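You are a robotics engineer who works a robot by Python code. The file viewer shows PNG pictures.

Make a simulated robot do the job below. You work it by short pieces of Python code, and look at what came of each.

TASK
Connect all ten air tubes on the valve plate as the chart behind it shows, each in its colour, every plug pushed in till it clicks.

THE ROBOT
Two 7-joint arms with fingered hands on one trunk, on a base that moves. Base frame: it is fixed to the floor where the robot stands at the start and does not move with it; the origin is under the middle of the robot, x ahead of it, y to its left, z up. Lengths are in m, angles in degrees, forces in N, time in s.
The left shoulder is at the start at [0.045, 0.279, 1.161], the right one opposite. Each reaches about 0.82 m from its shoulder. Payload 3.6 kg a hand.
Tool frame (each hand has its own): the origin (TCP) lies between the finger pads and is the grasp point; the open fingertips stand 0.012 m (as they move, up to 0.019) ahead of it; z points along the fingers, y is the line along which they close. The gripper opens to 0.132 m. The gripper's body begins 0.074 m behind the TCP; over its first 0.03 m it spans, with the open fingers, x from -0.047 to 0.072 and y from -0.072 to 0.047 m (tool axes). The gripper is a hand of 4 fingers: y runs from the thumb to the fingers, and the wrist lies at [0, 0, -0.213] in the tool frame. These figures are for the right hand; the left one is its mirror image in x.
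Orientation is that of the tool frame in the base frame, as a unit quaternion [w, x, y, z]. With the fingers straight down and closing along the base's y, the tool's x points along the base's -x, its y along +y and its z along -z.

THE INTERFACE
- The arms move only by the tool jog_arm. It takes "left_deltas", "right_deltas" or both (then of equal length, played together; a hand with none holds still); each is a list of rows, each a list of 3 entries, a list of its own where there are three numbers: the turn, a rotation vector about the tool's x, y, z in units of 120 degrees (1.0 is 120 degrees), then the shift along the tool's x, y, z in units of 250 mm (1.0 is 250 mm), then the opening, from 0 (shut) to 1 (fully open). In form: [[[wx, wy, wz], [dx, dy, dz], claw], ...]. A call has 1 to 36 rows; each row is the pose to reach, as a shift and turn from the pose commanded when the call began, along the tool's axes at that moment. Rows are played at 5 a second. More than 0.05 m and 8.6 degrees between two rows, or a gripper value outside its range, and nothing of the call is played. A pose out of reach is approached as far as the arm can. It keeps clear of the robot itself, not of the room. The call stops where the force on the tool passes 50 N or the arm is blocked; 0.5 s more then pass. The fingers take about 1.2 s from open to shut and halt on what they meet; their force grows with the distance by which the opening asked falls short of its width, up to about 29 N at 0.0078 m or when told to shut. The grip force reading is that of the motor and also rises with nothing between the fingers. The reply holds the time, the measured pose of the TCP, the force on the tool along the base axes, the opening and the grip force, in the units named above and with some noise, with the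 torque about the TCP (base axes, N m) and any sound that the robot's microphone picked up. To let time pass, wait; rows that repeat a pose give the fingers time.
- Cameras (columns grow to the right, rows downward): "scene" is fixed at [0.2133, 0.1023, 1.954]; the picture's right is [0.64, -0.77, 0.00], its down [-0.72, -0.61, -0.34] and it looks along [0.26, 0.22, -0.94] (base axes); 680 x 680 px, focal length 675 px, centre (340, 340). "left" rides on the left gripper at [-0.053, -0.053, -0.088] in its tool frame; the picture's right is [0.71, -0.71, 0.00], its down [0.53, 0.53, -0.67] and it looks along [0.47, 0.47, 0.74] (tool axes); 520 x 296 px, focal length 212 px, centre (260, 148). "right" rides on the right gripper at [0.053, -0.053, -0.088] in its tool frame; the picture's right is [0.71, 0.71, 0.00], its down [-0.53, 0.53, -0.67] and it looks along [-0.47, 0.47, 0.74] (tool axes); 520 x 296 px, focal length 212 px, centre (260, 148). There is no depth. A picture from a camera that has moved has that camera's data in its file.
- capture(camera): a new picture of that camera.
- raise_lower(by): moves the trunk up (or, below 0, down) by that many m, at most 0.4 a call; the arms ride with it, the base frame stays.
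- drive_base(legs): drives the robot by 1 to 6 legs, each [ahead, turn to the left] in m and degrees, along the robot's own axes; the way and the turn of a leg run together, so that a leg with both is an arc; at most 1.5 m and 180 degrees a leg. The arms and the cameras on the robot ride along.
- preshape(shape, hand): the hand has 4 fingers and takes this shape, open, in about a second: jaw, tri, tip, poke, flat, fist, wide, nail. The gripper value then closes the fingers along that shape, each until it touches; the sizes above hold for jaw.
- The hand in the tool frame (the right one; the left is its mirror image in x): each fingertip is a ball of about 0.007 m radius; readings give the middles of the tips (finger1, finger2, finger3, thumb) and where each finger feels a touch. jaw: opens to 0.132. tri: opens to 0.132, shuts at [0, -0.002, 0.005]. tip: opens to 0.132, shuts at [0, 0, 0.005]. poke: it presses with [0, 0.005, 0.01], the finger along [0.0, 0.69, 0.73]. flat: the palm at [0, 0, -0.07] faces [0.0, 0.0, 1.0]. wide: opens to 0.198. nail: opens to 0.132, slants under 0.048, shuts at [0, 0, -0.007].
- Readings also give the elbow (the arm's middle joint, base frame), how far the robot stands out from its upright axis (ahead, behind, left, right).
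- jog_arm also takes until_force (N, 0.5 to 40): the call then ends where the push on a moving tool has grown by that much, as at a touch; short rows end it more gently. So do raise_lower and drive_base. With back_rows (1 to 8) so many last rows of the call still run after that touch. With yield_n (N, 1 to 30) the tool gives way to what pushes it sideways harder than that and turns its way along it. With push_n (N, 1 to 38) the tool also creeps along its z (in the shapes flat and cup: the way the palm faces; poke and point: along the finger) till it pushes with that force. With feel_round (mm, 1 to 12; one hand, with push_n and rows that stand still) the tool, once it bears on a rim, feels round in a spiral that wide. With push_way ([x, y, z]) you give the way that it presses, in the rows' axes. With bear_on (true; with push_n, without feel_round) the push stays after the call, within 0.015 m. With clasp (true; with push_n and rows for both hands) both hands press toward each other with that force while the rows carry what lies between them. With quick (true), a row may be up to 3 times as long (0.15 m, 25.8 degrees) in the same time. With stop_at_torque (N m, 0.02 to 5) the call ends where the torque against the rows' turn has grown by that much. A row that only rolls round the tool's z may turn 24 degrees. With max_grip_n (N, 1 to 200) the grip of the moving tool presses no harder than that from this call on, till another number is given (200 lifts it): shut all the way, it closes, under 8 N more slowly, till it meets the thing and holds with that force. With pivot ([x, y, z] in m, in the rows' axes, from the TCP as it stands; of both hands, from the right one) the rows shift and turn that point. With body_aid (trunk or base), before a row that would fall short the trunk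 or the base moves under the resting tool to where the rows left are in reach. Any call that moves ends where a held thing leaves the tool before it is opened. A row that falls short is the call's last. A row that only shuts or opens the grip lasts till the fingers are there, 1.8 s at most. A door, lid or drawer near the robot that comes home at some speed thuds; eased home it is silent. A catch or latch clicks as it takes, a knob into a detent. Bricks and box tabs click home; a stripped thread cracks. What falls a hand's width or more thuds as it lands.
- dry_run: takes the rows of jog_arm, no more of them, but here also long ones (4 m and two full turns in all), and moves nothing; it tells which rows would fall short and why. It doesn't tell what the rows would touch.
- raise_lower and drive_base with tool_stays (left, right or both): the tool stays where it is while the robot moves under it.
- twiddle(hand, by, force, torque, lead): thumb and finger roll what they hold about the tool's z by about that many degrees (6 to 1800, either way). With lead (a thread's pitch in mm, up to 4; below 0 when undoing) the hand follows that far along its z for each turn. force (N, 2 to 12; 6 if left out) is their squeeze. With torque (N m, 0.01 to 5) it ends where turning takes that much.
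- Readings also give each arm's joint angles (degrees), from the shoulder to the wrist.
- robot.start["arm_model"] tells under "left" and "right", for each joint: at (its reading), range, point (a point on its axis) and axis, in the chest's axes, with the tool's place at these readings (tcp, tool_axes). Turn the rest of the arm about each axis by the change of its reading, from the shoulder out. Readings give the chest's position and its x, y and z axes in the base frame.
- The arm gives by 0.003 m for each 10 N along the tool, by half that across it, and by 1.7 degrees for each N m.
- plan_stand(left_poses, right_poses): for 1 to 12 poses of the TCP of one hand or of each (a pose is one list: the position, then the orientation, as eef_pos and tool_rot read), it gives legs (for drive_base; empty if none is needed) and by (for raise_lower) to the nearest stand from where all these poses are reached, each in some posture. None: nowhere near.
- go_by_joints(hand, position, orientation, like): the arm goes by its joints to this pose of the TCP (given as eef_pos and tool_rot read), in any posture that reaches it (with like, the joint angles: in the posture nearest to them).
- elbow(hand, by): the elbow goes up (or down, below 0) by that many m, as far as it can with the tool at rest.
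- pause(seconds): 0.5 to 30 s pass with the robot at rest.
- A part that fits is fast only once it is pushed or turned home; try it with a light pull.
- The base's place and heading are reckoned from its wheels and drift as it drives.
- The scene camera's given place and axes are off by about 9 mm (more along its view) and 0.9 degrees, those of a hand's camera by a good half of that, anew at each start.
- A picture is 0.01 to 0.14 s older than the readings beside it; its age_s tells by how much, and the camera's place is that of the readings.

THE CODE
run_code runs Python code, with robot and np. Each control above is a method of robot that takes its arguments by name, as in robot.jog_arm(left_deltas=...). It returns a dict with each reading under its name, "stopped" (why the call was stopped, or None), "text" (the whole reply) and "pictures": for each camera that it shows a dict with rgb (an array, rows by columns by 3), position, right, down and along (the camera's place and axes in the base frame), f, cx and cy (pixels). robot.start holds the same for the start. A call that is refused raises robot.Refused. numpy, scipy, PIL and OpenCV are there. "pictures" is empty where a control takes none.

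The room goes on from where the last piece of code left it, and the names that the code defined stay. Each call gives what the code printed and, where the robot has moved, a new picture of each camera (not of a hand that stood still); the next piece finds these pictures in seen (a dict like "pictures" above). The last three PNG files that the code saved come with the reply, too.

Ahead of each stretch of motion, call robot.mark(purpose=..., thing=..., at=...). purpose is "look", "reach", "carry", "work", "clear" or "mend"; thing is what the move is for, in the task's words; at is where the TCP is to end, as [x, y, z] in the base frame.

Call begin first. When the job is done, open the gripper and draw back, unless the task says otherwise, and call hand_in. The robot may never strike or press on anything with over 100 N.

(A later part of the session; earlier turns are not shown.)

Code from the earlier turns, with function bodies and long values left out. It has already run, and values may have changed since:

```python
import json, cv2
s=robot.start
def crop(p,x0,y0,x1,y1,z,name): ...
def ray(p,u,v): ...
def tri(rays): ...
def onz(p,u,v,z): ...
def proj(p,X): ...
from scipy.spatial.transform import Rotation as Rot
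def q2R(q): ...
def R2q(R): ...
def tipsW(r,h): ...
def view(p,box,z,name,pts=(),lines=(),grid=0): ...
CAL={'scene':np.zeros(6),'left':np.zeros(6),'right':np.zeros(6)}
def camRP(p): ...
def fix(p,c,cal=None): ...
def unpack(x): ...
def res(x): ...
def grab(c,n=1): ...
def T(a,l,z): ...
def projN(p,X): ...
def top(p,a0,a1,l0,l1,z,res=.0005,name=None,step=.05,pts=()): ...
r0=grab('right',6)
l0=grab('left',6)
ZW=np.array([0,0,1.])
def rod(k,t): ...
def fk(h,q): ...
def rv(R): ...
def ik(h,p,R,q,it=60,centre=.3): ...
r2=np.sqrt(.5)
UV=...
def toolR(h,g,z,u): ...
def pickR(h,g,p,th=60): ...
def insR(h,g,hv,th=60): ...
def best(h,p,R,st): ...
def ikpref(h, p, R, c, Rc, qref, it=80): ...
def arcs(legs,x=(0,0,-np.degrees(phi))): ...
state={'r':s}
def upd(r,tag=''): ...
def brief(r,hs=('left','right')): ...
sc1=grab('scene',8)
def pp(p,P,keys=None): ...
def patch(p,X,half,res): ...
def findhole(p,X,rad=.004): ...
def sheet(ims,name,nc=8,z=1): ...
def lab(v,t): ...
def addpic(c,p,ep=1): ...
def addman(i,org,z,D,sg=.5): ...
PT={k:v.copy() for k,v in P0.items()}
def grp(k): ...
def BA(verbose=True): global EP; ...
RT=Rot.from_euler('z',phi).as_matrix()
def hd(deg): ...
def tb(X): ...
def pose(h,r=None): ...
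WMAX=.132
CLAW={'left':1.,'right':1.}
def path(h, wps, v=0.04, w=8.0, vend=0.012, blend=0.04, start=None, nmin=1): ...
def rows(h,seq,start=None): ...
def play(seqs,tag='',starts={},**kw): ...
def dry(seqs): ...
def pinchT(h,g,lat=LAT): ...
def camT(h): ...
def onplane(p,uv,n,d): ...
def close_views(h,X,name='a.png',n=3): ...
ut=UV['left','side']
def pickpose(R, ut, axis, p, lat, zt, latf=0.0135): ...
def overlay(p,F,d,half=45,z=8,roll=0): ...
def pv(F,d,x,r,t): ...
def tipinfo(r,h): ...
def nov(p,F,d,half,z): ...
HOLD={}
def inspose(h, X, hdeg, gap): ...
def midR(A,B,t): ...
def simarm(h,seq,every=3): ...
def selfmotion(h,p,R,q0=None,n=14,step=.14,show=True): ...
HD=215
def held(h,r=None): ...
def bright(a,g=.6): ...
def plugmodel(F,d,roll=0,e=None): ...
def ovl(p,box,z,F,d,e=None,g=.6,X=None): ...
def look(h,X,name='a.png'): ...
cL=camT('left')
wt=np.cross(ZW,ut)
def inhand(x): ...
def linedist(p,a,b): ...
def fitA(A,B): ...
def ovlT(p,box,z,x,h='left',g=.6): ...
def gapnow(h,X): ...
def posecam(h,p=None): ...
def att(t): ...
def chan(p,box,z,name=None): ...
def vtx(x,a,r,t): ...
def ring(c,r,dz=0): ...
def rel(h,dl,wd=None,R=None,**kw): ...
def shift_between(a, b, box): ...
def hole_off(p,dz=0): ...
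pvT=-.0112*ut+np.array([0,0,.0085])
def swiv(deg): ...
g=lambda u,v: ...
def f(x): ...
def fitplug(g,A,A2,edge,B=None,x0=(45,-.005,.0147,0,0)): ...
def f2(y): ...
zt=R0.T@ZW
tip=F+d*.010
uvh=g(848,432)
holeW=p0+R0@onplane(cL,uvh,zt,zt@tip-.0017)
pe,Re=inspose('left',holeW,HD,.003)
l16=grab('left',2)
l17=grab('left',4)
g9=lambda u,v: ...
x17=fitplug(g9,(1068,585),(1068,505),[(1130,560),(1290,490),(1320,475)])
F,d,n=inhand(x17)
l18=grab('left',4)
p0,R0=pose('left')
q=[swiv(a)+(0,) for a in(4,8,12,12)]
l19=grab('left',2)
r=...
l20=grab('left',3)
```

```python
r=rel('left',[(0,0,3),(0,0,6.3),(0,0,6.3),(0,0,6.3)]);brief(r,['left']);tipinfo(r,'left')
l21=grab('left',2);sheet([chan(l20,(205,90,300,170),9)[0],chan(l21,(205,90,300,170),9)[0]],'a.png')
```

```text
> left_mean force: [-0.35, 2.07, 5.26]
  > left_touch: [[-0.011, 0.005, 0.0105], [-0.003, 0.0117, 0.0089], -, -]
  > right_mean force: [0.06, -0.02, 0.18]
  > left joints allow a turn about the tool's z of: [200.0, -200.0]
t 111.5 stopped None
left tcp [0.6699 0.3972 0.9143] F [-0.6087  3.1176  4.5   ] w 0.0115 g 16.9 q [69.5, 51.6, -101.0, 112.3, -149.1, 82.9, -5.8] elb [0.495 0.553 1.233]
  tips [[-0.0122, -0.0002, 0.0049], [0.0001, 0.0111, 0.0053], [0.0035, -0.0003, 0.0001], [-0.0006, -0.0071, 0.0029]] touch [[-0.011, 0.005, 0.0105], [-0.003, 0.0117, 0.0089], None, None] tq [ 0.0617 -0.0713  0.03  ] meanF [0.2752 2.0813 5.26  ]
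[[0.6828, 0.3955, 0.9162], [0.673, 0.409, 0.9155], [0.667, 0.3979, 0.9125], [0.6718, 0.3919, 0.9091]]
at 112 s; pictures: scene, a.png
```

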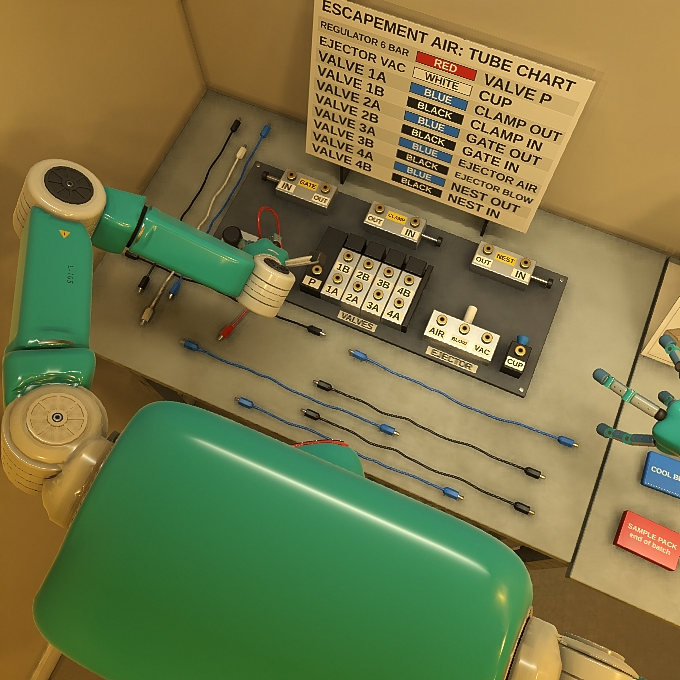

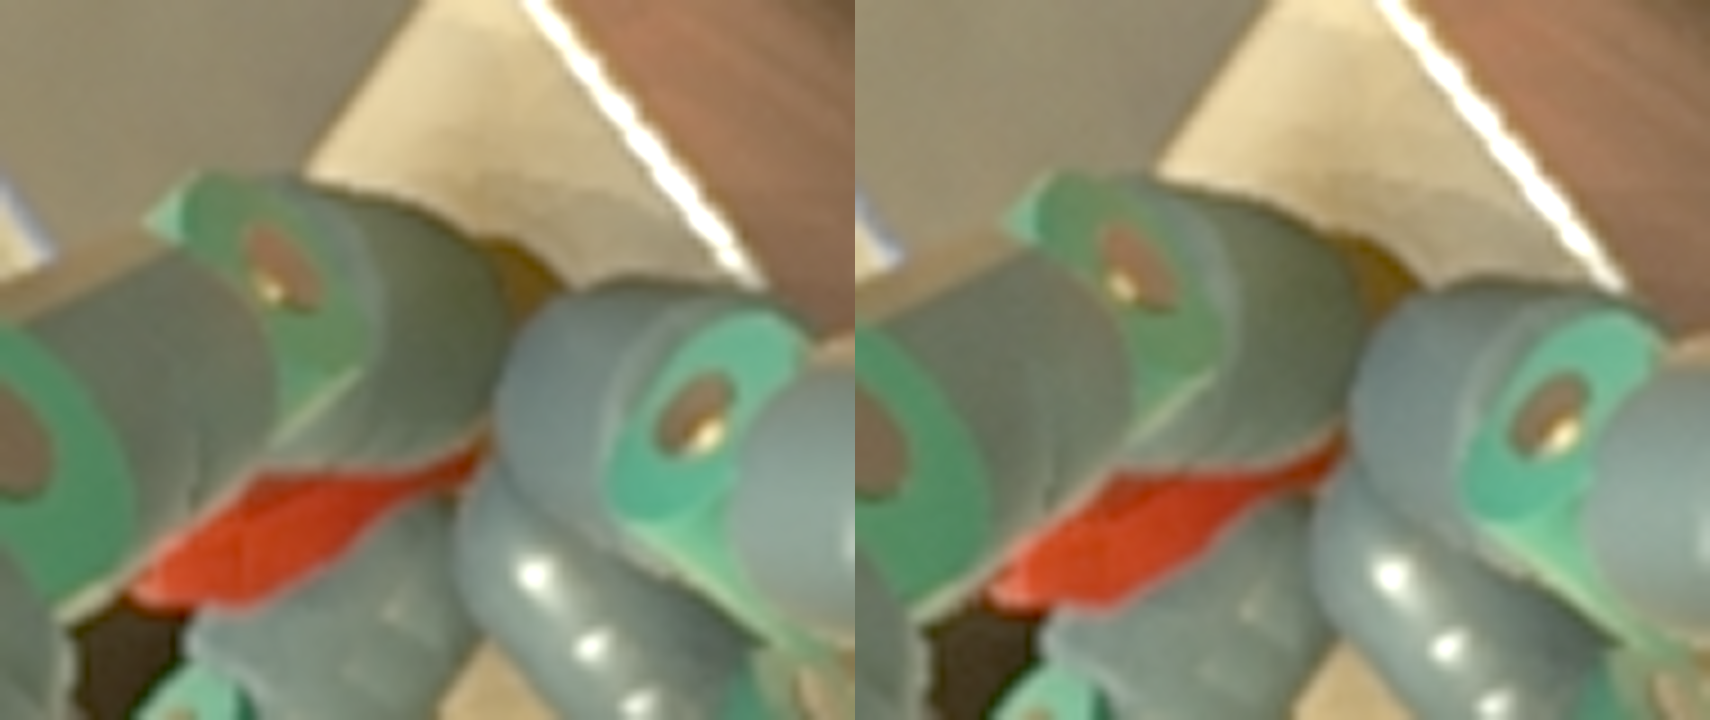

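```python
r=rel('left',[(0,1,3),(0,1,6.5),(0,1,6.5),(0,1,6.5)]);brief(r,['left']);tipinfo(r,'left');stSeat=r
l22=grab('left',3);sheet([chan(l22,(205,90,300,170),14)[0]],'a.png')
```

```text
> left_mean force: [0.54, -2.43, -8.22]
  > left_touch: [[-0.0106, 0.0046, 0.01], [-0.0024, 0.0107, 0.0095], -, -]
  > right_mean force: [0.31, -0.15, -0.25]
  > left joints allow a turn about the tool's z of: [200.0, -200.0]
t 114.9 stopped None
left tcp [0.67   0.3991 0.9159] F [-1.0597 -2.0801 -9.4   ] w 0.0113 g 17.0 q [69.7, 52.1, -100.9, 112.8, -148.4, 82.4, -6.4] elb [0.493 0.554 1.234]
  tips [[-0.0122, -0.0002, 0.0049], [0.0001, 0.0111, 0.0053], [0.0035, -0.0003, 0.0001], [-0.0006, -0.0071, 0.0029]] touch [[-0.0106, 0.0046, 0.01], [-0.0024, 0.0107, 0.0095], None, None] tq [-0.0816  0.1089  0.    ] meanF [-0.1997 -2.4813 -8.22  ]
[[0.6829, 0.3974, 0.9177], [0.6731, 0.4109, 0.917], [0.6671, 0.3998, 0.9141], [0.6718, 0.3937, 0.9107]]
at 116 s; pictures: scene, a.png
```

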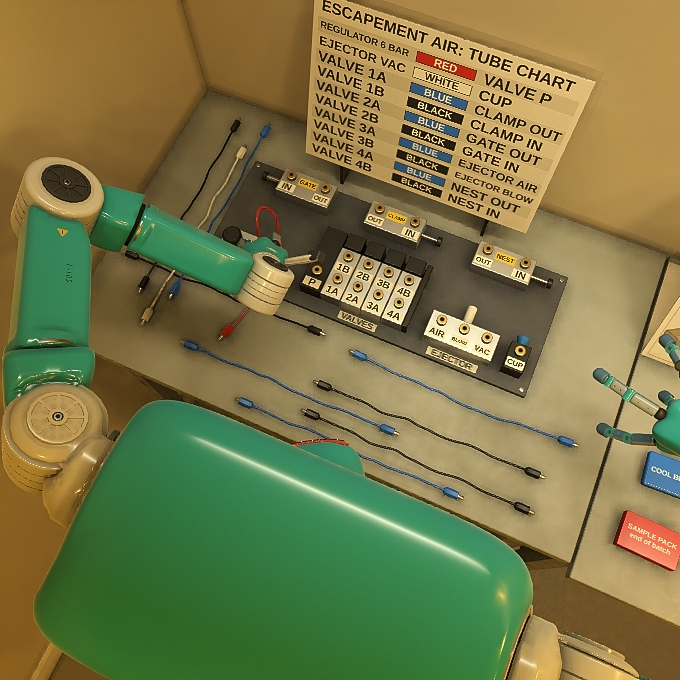

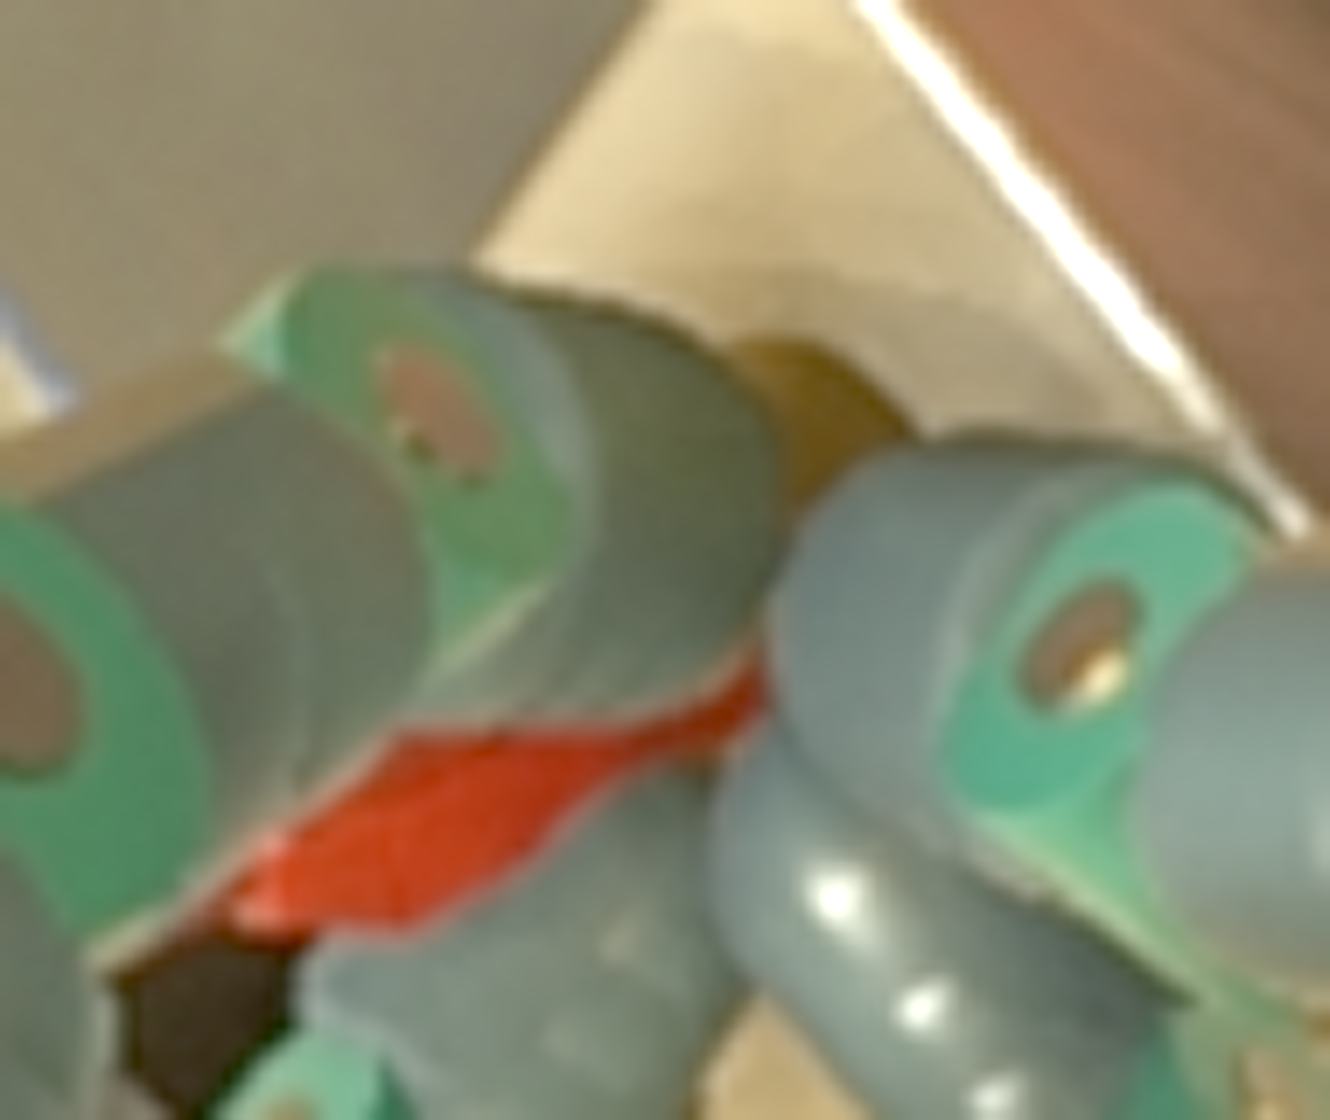

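```python
p0,R0=pose('left');hw=hd(HD)
robot.mark(purpose='clear',thing='red tube plug',at=[float(x) for x in p0+hw*.05+[0,0,.05]])
q=[(p0+hw*a+ZW*z,R0,.027) for a,z in[(0,.002),(.004,.005),(.014,.012),(.03,.028),(.045,.05)]]
r=play({'left':q});brief(r,['left']);tipinfo(r,'left')
l23=grab('left',4);sc23=grab('scene',4);P=fix(l23,'left')
sheet([ovl(P,(200,20,340,140),6,PT['REG'],-ZW,X=PT['REG']),ovl(P,(200,20,340,140),6,None,None)],'a.png')
view(fix(sc23,'scene'),(160,170,360,370),6,'b.png')
```

```text
> left joints allow a turn about the tool's z of: [200.0, -200.0]
t 117.5 stopped None
left tcp [0.633  0.3731 0.9694] F [-0.1473 -0.4778 -0.6   ] w 0.0275 g 0.0 q [73.6, 53.2, -98.0, 125.1, -143.7, 93.2, -2.8] elb [0.496 0.553 1.257]
  tips [[-0.0207, -0.0003, 0.0047], [0.0005, 0.021, 0.0047], [0.0203, 0.0002, 0.0051], [-0.0001, -0.0196, 0.0056]] touch None tq [0. 0. 0.] meanF None
[[0.653, 0.3689, 0.9752], [0.6358, 0.3936, 0.9754], [0.6186, 0.3808, 0.9563], [0.6354, 0.3579, 0.956]]
at 117 s; pictures: scene, left, a.png, b.png
```

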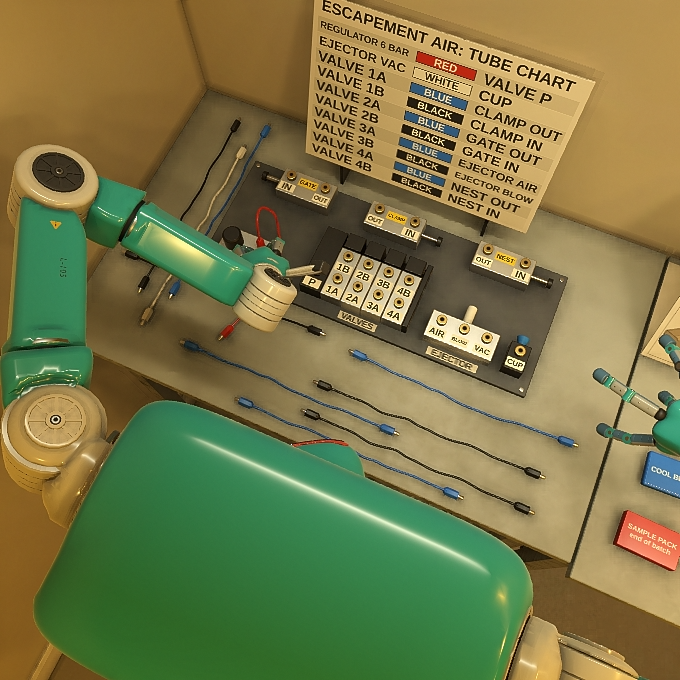

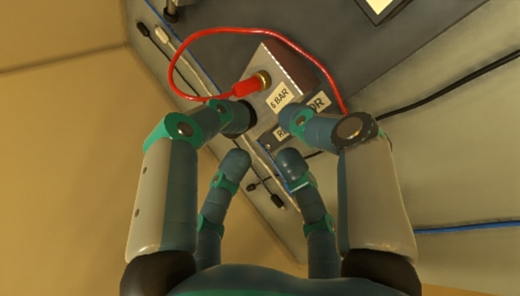

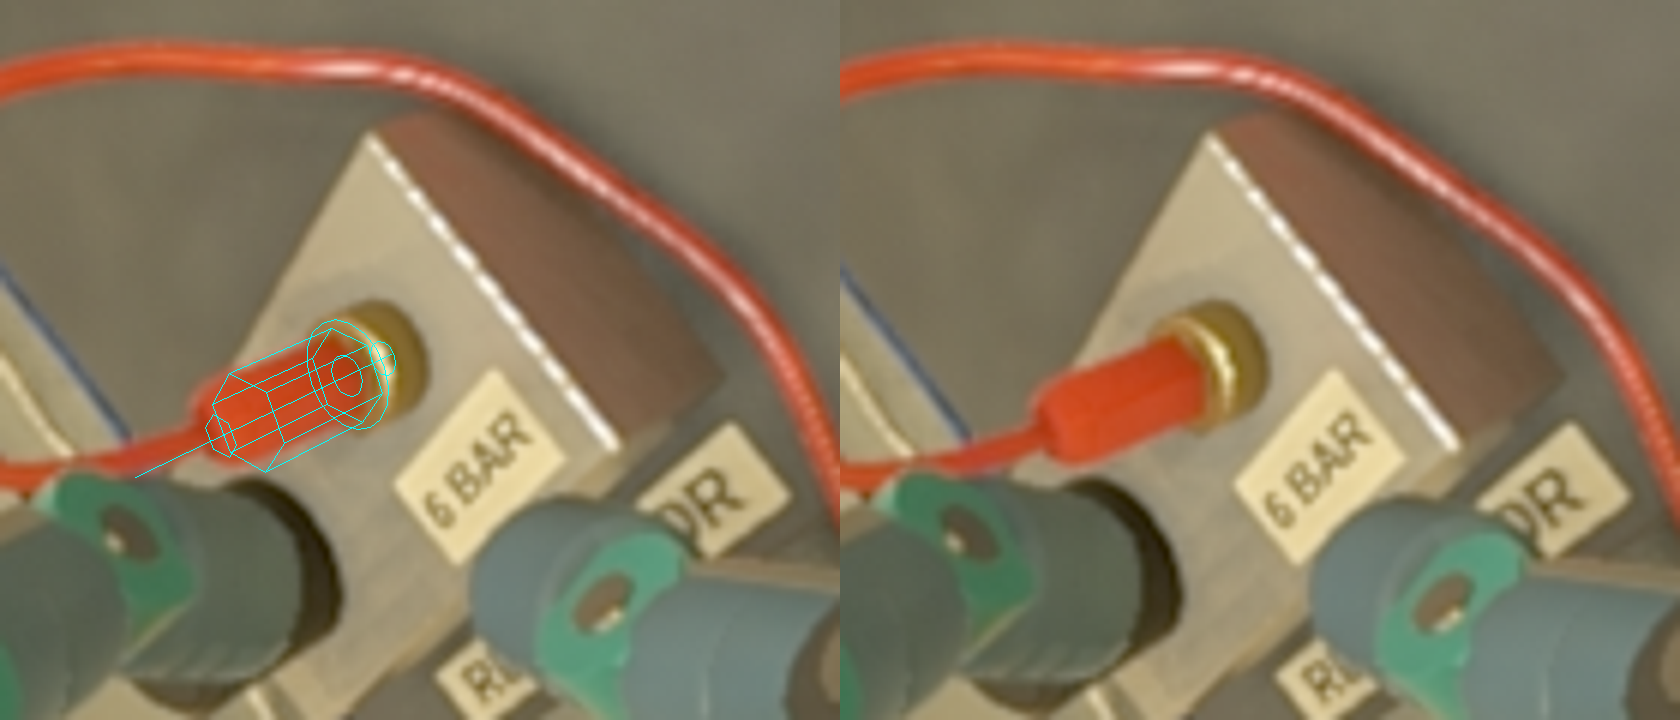

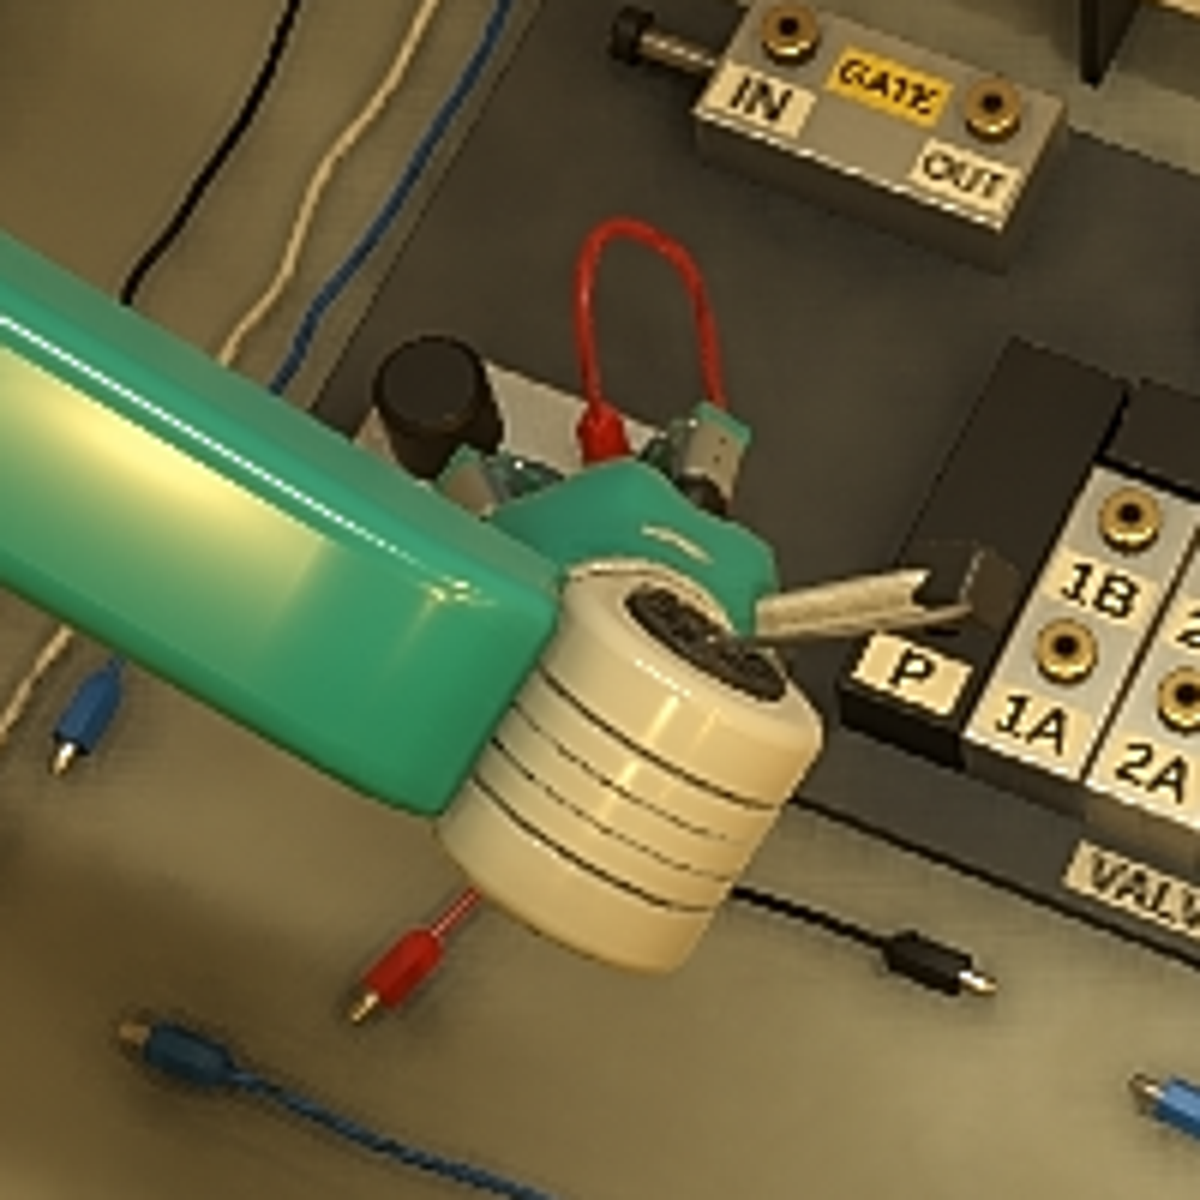

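```python
ZP=.8665
def plugmask(a,col):
    R,G,B=[a[...,i].astype(np.float32) for i in range(3)];S=R+G+B+1
    if col=='red':return ((R-G)/S/.30).clip(0,1)
    if col=='blue':return (((B-R)/S+.10)/.25).clip(0,1)
    bg=cv2.GaussianBlur(cv2.medianBlur((S/3).clip(0,255).astype(np.uint8),91).astype(np.float32),(0,0),10)*3
    if col=='black':return ((1-S/bg-.15)/.35).clip(0,1)
    return ((S/bg-1.08)/.25).clip(0,1)
def findplug(p,a,l,hdg,col,z=ZP,rad=.012,dh=25):
    res=.00025;im,W=patch(p,T(a,l,z),.04,res);m=plugmask(im,col);n=m.shape[0]//2;yy,xx=np.mgrid[-80:81,-80:81];best=None
    for t in np.arange(hdg-dh,hdg+dh+.1,1.):
        c,s_=np.cos(np.radians(t)),np.sin(np.radians(t));x=(-yy*c-xx*s_)*res;y=np.abs(yy*s_-xx*c)*res   # x towards the pin, 0 at the hex's middle
        w=np.where(x>-.010,.0068,.0068-(-.010-x)*.8).clip(.002,None);ins=((.0102-x)/.0008).clip(-1,1).clip(None,((w-y)/.0008).clip(-1,1))
        k=ins*(x>-.019)*(x<.014)*(y<.011)*~((x>.0102)&(y<.003));sc_=cv2.filter2D(m*2-1,-1,k.astype(np.float32))
        Y,X=np.mgrid[:m.shape[0],:m.shape[1]];sc_[np.hypot(Y-n,X-n)*res>rad]=-1e9;i,j=np.unravel_index(sc_.argmax(),m.shape)
        if best is None or sc_[i,j]>best[0]:best=(sc_[i,j]/np.abs(k).sum()*0+sc_[i,j],t,i,j,sc_[i,j]/np.abs(k).sum())
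    _,t,i,j,qual=best;F=W[i,j]+hd(t)*.010;v=bright(im.clip(0,255),.75);v=cv2.resize(v,None,fx=2,fy=2,interpolation=cv2.INTER_CUBIC)
    for L in plugmodel(F,hd(t)):
        Q=(np.array(L)-T(a,l,z))@RT;cv2.polylines(v,[np.stack([(n-Q[:,1]/res)*2,(n-Q[:,0]/res)*2],1).round().astype(np.int32)],False,(0,255,255),1)
    print('plug face',tb(F),'heading',t,'fit',round(qual,2));return F,t,v
X=tb(onz(fix(sc23,'scene'),160+398/6,170+967/6,ZP));F2,H2,v=findplug(fix(sc23,'scene'),X[0],X[1],160,'red')
Fa,Ha,v2=findplug(fix(sc1,'scene'),.554,-.039,-90,'red');Fb,Hb,v3=findplug(fix(sc1,'scene'),.512,.208,90,'black');sheet([v,v2,v3],'a.png')
HOLD['left'].update(F=-.004*ut+ZW*.018,d=np.cos(np.radians(48))*ut+np.sin(np.radians(48))*ZW)
print('pick');selfmotion('left',F2+[0,0,.015],pickR('left','side',hd(H2),48),q0=[80,40,-110,80,-90,80,-40],n=6,step=.2)
for hdg in(135,155,175):
    print(hdg);selfmotion('left',*inspose('left',PT['P'],hdg,0),q0=[55,50,-80,115,-140,70,-40],n=6,step=.2)
```

```text
plug face [0.5164 0.407  0.8665] heading 164.0 fit 0.62
plug face [ 0.5544 -0.0487  0.8665] heading -89.0 fit 0.78
plug face [0.5052 0.2197 0.8665] heading 89.0 fit 0.66
pick
   [  90.   28. -146.   77.  -32.   70. -127.] [0.551 0.423 1.282] 1
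   [  85.   35. -133.   78.  -45.   76. -119.] [0.541 0.461 1.265] 14
   [  77.   40. -119.   78.  -57.   83. -113.] [0.527 0.493 1.241] 28
   [  64.   44.  -96.   78.  -73.   96. -107.] [0.5   0.526 1.194] 19
   [  55.   44.  -80.   78.  -84.  106. -105.] [0.478 0.536 1.158] 9
   [  46.   41.  -65.   78.  -94.  115. -105.] [0.457 0.535 1.122] 0
135
   [  32.   59.  -53.  111. -127.   40. -123.] [0.378 0.621 1.141] 33
   [  43.   64.  -68.  111. -130.   33. -113.] [0.4   0.626 1.182] 33
   [  53.   66.  -82.  111. -136.   26. -101.] [0.421 0.623 1.216] 28
   [  66.   66.  -99.  111. -150.   20.  -80.] [0.446 0.61  1.256] 14
   [  73.   65. -109.  111. -162.   18.  -64.] [0.459 0.6   1.276] 2
   [  79.   63. -116.  111. -175.   17.  -48.] [0.471 0.588 1.293] -11
155
   [  23.   49.  -44.  117. -153.   59.  -99.] [0.355 0.592 1.082] 11
   [  33.   56.  -57.  118. -154.   53.  -86.] [0.384 0.609 1.127] 10
   [  44.   60.  -71.  118. -157.   49.  -74.] [0.412 0.613 1.17 ] 7
   [  61.   62.  -93.  118. -163.   44.  -55.] [0.448 0.603 1.227] 1
   [  72.   61. -107.  118. -169.   42.  -42.] [0.471 0.587 1.261] -5
   [  82.   57. -120.  118. -175.   40.  -28.] [0.492 0.563 1.293] -11
175
   [  22.   38.  -43.  119. -170.   77.  -81.] [0.358 0.548 1.044] -6
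   [  32.   46.  -56.  119. -167.   74.  -68.] [0.394 0.573 1.09 ] -3
   [  43.   51.  -70.  120. -165.   71.  -55.] [0.427 0.582 1.138] -1
   [  61.   54.  -92.  120. -164.   67.  -37.] [0.472 0.572 1.207] 0
   [  73.   52. -107.  120. -164.   64.  -25.] [0.498 0.551 1.25 ] 0
   [  85.   48. -121.  119. -165.   60.  -12.] [0.52  0.517 1.291] -1
at 117 s; pictures: a.png
```

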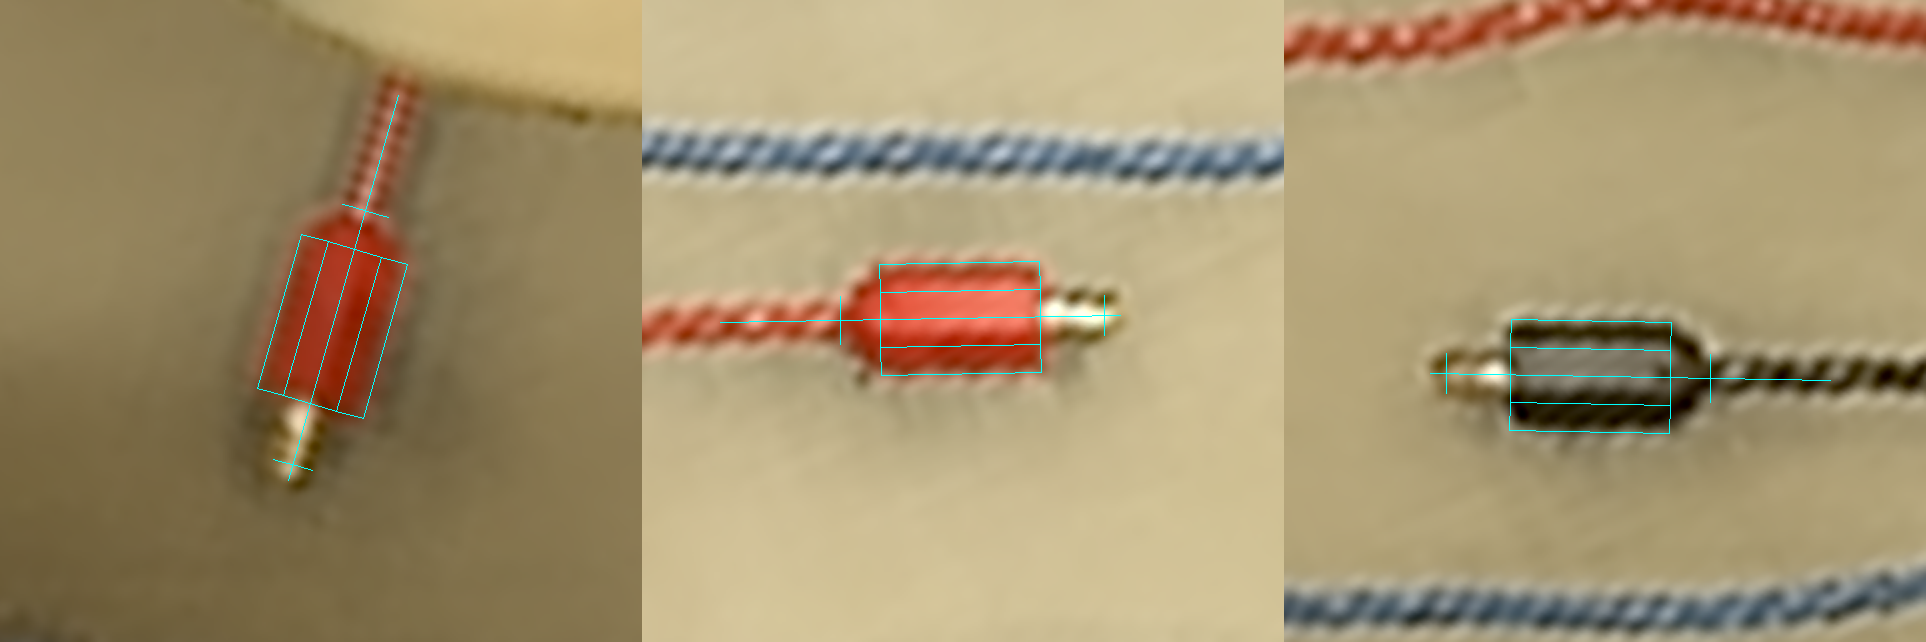

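```python
MNT={'left':np.array([-.0533,-.0533,-.0873]),'right':np.array([.0533,-.0533,-.0873])}
def mountR(h):
    sg=-1 if h=='left' else 1;al=np.array([-sg*.4725,.4715,.7446]);al[1]=abs(al[0]);al/=np.linalg.norm(al);ri=np.array([r2,sg*r2,0]);return np.stack([ri,np.cross(al,ri),al],1)
r2=np.sqrt(.5);MR={h:mountR(h) for h in MNT}
FUS={}
def pose(h,r=None):
    if r is not None:return np.array(r[h+'_eef_pos']),q2R(r[h+'_tool_rot'])
    r=state['r'];key=(h,r['time_s'])
    if key not in FUS:
        p=robot.capture(camera=h)['pictures'][h];Rc,oc=camRP(p);R1=Rc@MR[h].T;p0,R0=np.array(r[h+'_eef_pos']),q2R(r[h+'_tool_rot'])
        R=midR(R0,R1,.5);FUS[key]=((p0+oc-R@MNT[h])/2,R)
    return FUS[key]
def camT(h):
    R=MR[h]@Rot.from_rotvec(CAL[h][3:]).as_matrix();p=s['pictures'][h]
    return dict(position=MNT[h]+MR[h]@CAL[h][:3],right=R[:,0],down=R[:,1],along=R[:,2],f=p['f'],cx=p['cx'],cy=p['cy'])
def shot(h,n=3):
    p=grab(h,n);p0,R0=pose(h);R=R0@MR[h];p.update(position=p0+R0@MNT[h],right=R[:,0],down=R[:,1],along=R[:,2]);return p
def tipsF(h):
    p0,R0=pose(h);return p0+np.array(state['r'][h+'_fingertips'])@R0.T
def play(seqs,tag='',starts={},**kw):
    n=max(len(q) for q in seqs.values());seqs={h:list(q)+[q[-1]]*(n-len(q)) for h,q in seqs.items()};st={h:starts.get(h) or pose(h) for h in seqs}
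    k=-(-n//36);m=-(-n//k)
    for a in range(0,n,m):
        r=upd(robot.jog_arm(**{h+'_deltas':rows(h,q[a:a+m],st[h]) for h,q in seqs.items()},**kw),tag)
        for h,q in seqs.items():CLAW[h]=float(np.clip(q[a:a+m][-1][2]/WMAX,0,1));st[h]=q[a:a+m][-1][:2]
        for k_ in r:
            if k_=='heard' or 'first touch' in k_:print('  >>',k_,r[k_])
        if r['stopped']:print('  >>',r['stopped']);break
    return r
def status(h):
    r=state['r'];p0,R0=pose(h);F=r.get(h+'_mean force',r[h+'_wrist_force'])
    print(f"t{r['time_s']} {h} tcp",tb(p0).round(4),'F',tb(F).round(1),'w',r[h+'_width'],'g',r[h+'_gripper_force'],'q',np.round(r[h+'_joint angles']).astype(int),'elb',tb(r[h+'_elbow']).round(2),'left extent',round(r['stands out'][2]+.097,3))
    print('   tips',(np.array(r[h+'_fingertips'])*1000).round(1).tolist(),'z',(tipsF(h)[:,2]*1000).round(1),'touch',[None if t is None else (np.array(t)*1000).round().astype(int).tolist() for t in r.get(h+'_touch',[])])
JOB={}
def pickat(J,lat,zt):
    return pickpose(J['R'],UV[J['h'],J['g']],J['F']-J['p']*J['df'],J['p'],lat,zt,.0103)
def newpick(h,F,hdg,th=48,g='side',df=.0145):
    J=dict(h=h,F=F,p=hd(hdg),hdg=hdg,th=th,g=g,df=df,R=pickR(h,g,hd(hdg),th));JOB[h]=J;return J
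W0=.030
def mk(purpose,thing,at):robot.mark(purpose=purpose,thing=thing,at=[float(x) for x in at])
def pickview(h,name='a.png'):
    J=JOB[h];P=fix(shot(h),h);uv=proj(P,J['F']-J['p']*.008).astype(int);bx=(int(uv[0])-45,int(uv[1])-40,int(uv[0])+45,int(uv[1])+40);J['P']=P;J['box']=bx
    sheet([ovl(P,bx,10,J['F'],J['p'],g=.7),ovl(P,bx,10,None,None,g=.7)],name,2)
J=newpick('left',F2,H2);p0,R0=pose('left');pk=pickat(J,.0155,.8692)
q=path('left',[(T(.59,.385,.975),midR(R0,J['R'],.45),W0),(pk+[0,0,.045],J['R'],W0),(pk,J['R'],W0)],v=.035,vend=.006);print(len(q));simarm('left',q,4)
d1=robot.dry_run(left_deltas=rows('left',q));print(d1['text'])
if d1['text'].startswith('every row'):
    mk('reach','red tube, other plug',pk);r=play({'left':q},max_grip_n=7);status('left');print(tb(pk));pickview('left')
```

```text
16
0 [  75.   55.  -98.  125. -139.   89.   -7.] 0.0 elb [0.49 0.56 1.27] wr [0.53 0.3  1.14]
4 [  80.   62.  -96.  119. -107.   76.  -42.] 0.0 elb [0.48 0.58 1.3 ] wr [0.58 0.34 1.18]
8 [ 77.  58. -95. 103. -81.  82. -78.] 0.0 elb [0.49 0.57 1.28] wr [0.64 0.36 1.15]
12 [  70.   48.  -96.   83.  -70.   98. -104.] 0.0 elb [0.5  0.53 1.23] wr [0.68 0.36 1.07]
15 [  65.   43.  -96.   76.  -73.   97. -108.] 0.0 elb [0.5  0.52 1.19] wr [0.68 0.36 1.03]
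every row is in reach
left fingertips at the last pose, as now bent (base frame): [[0.392, 0.525, 0.87], [0.391, 0.555, 0.87], [0.372, 0.554, 0.891], [0.373, 0.525, 0.891]]
t121.0 left tcp [0.5284 0.4032 0.8844] F [ 0.5 -0.5  0.2] w 0.0297 g 0.0 q [  66   43  -97   76  -72   97 -108] elb [0.51 0.52 1.2 ] left extent 0.595
   tips [[-21.8, 0.0, 4.0], [0.5, 21.0, 4.7], [22.3, -0.4, 5.1], [-0.2, -20.8, 4.7]] z [870.2 870.5 892.9 892. ] touch []
[0.5269 0.404  0.8841]
at 121 s; pictures: scene, left, a.png
```

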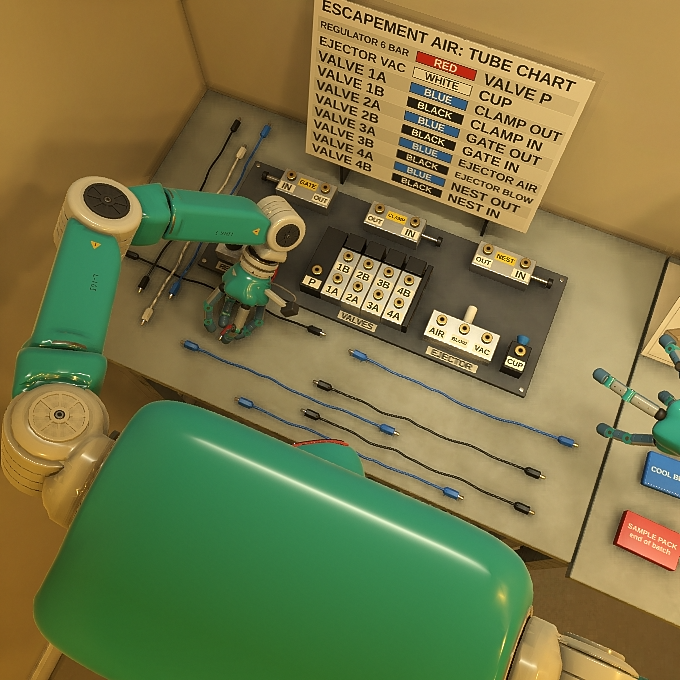

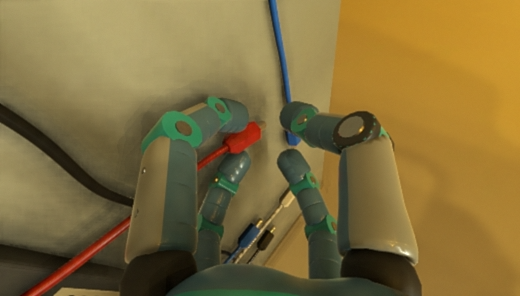

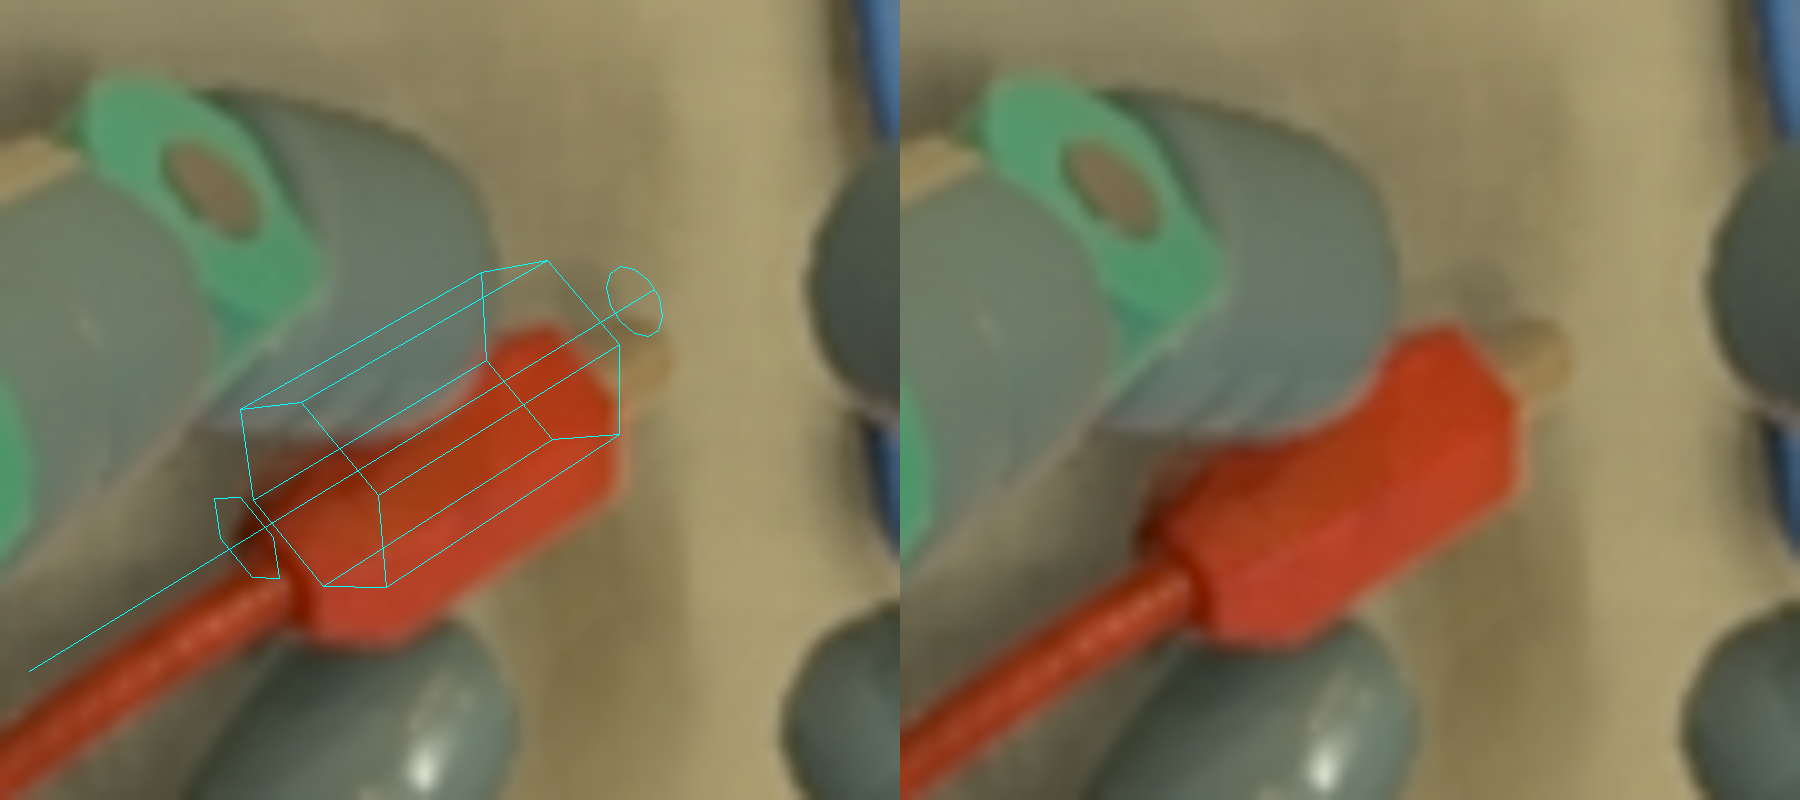

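```python
print(J['box']);l24=shot('left',5);sc24=grab('scene',8);st24=state['r'];tp24=tipsF('left');po24=pose('left')
Q=fix(sc24,'scene');uv=proj(Q,F2).astype(int);bx=(int(uv[0])-30,int(uv[1])-45,int(uv[0])+50,int(uv[1])+20)
a=view(dict(Q,rgb=bright(Q['rgb'])),bx,16,'b.png',pp(Q,{str(i):t for i,t in enumerate(tp24)}),[projN(Q,np.array(l))[0] for l in plugmodel(F2,hd(H2))])
c_=camT('left');c_['rgb']=bright(l24['rgb'],.7)
view(c_,(140,85,380,260),7,'a.png',pp(c_,{str(i):t for i,t in enumerate(st24['left_fingertips'])}))
```

```text
(199, 89, 289, 169)
at 121 s; pictures: b.png, a.png
```

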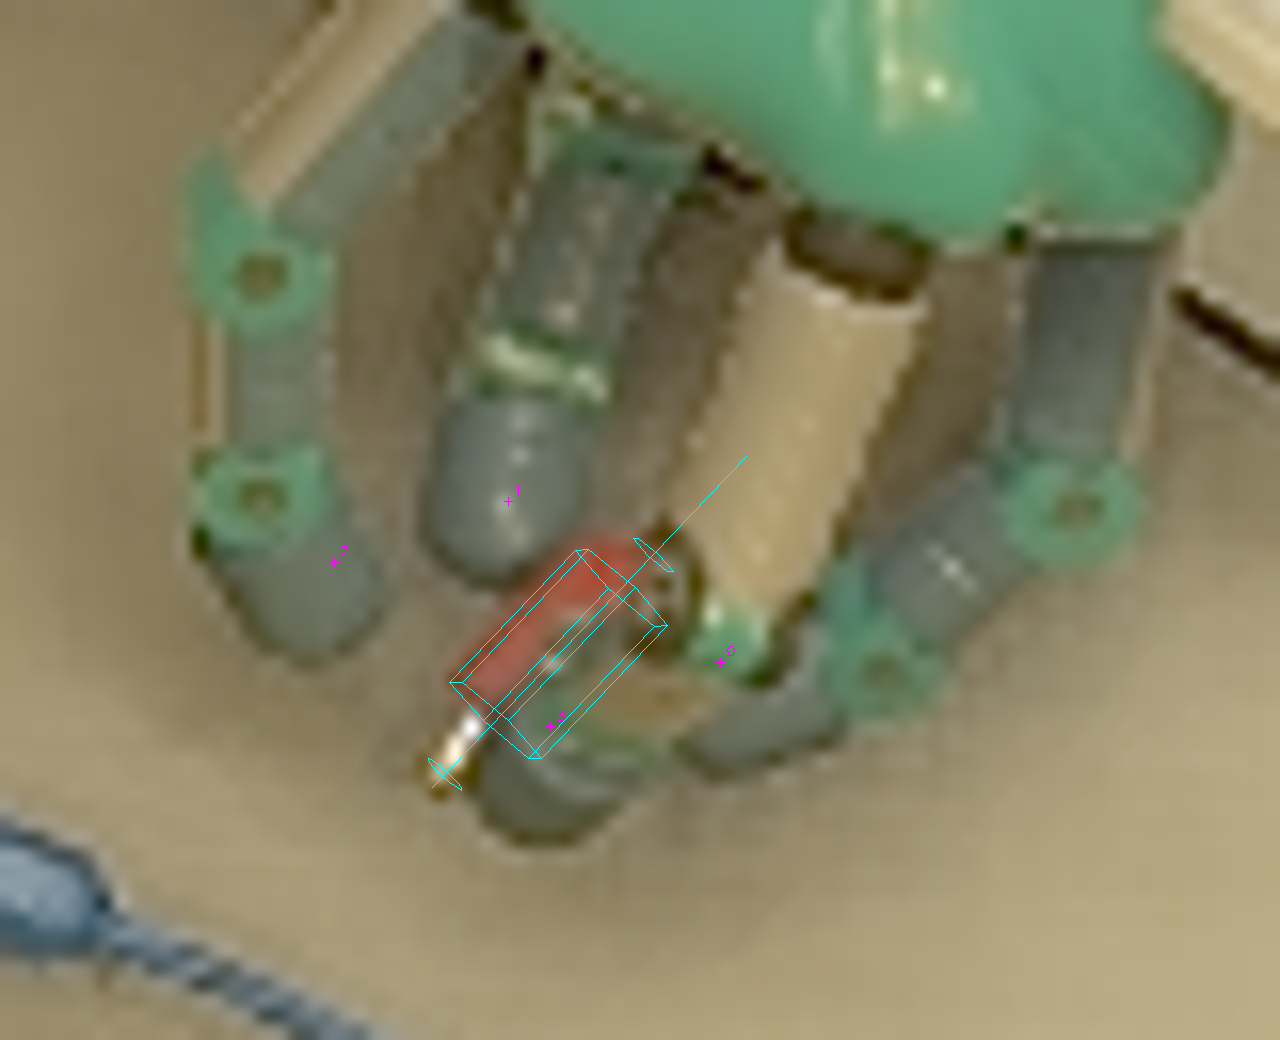

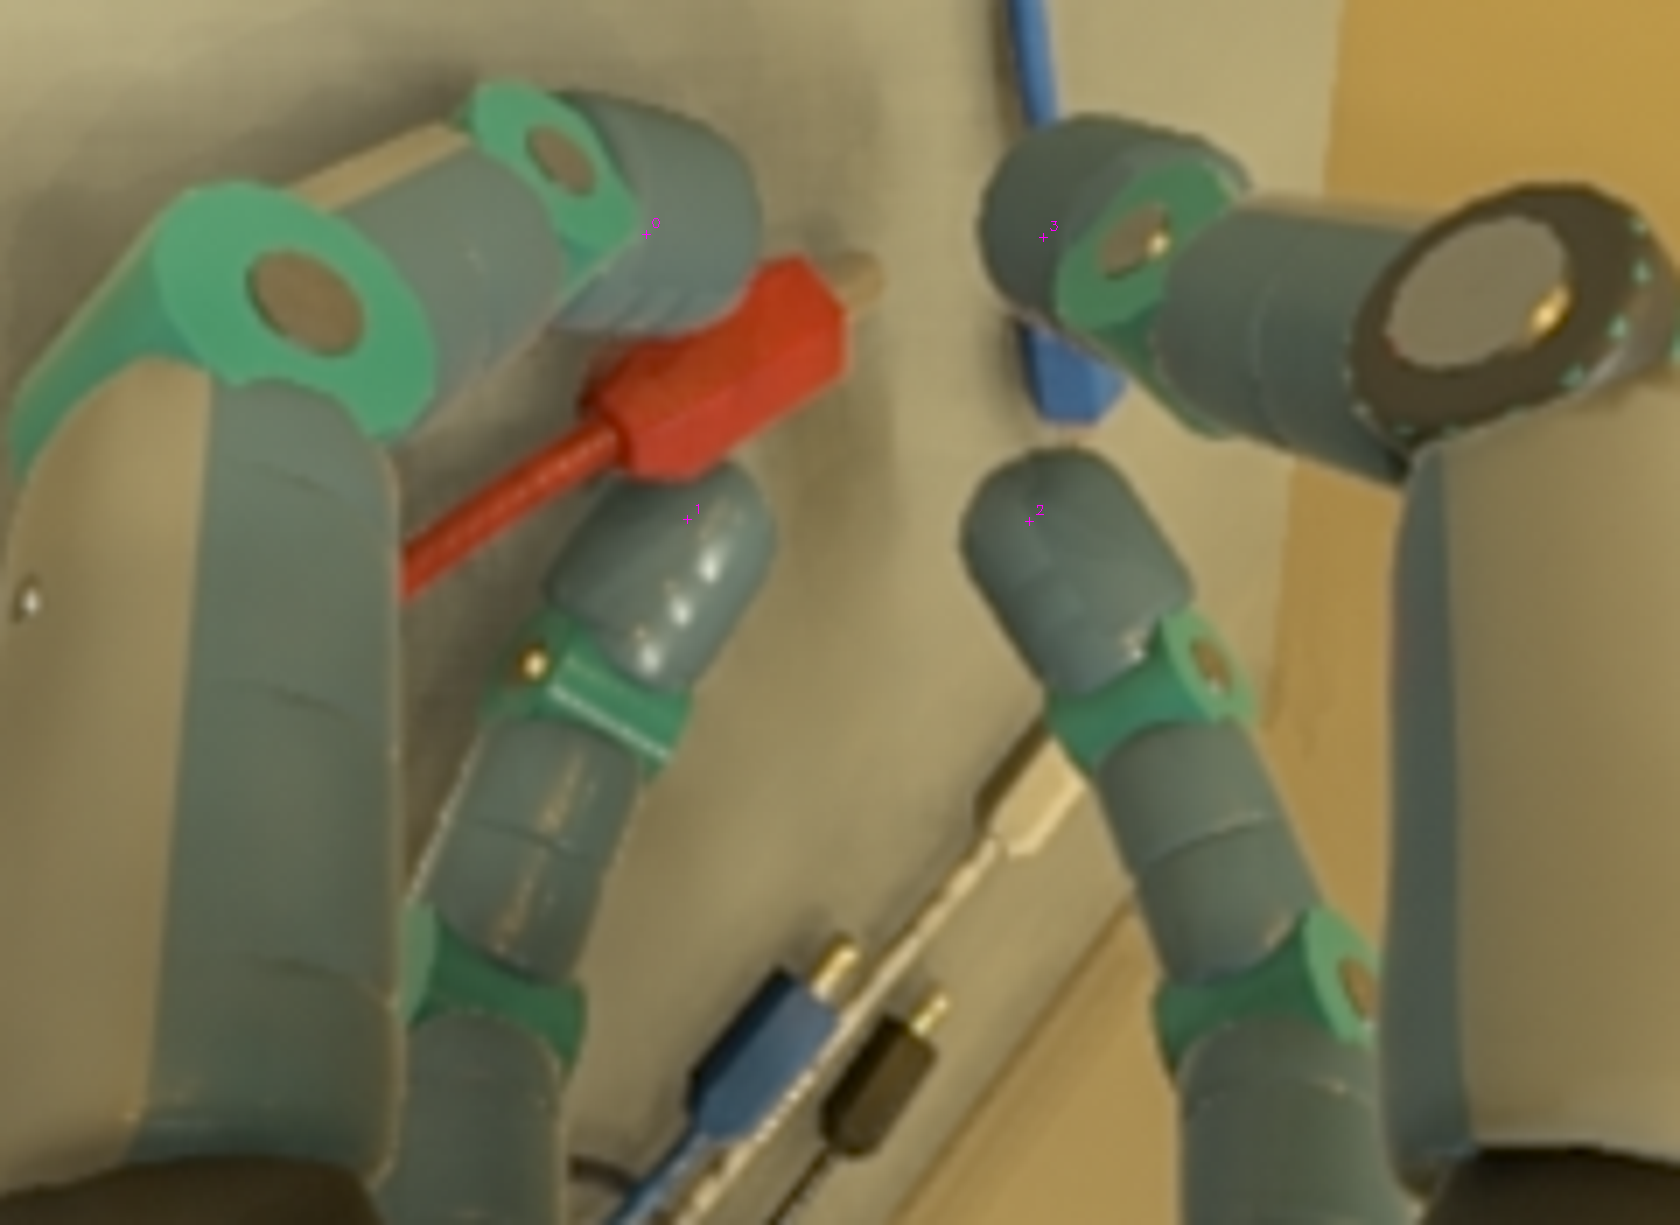

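```python
a=view(dict(camT('left'),rgb=bright(l0['rgb'],.7)),(100,15,220,135),6,None);b=view(dict(camT('left'),rgb=bright(l0['rgb'],.7)),(165,175,225,235),12,None);c2=view(dict(camT('left'),rgb=bright(l0['rgb'],.7)),(305,175,365,235),12,None)
d2=view(dict(rgb=bright(r0['rgb'],.7)),(150,170,210,230),12,None);e2_=view(dict(rgb=bright(r0['rgb'],.7)),(305,170,365,230),12,None);f2_=view(dict(rgb=bright(r0['rgb'],.7)),(350,0,470,120),6,None)
sheet([a,b,c2],'a.png',3);sheet([d2,e2_,f2_],'b.png',3)
```

```text
at 121 s; pictures: none, as the robot has not moved
```

```python
import os;print(os.getcwd(),os.listdir('.'))
sheet([a,b,c2,d2,e2_,f2_],'c.png',3)
```

```text
/workdir/runs/start0 ['now.json', '.link', '.new', 'a.png', '.mark', 'c.png', '.shown', 'printed.txt', 'pics', 'b.png']
at 121 s; pictures: none, as the robot has not moved
```

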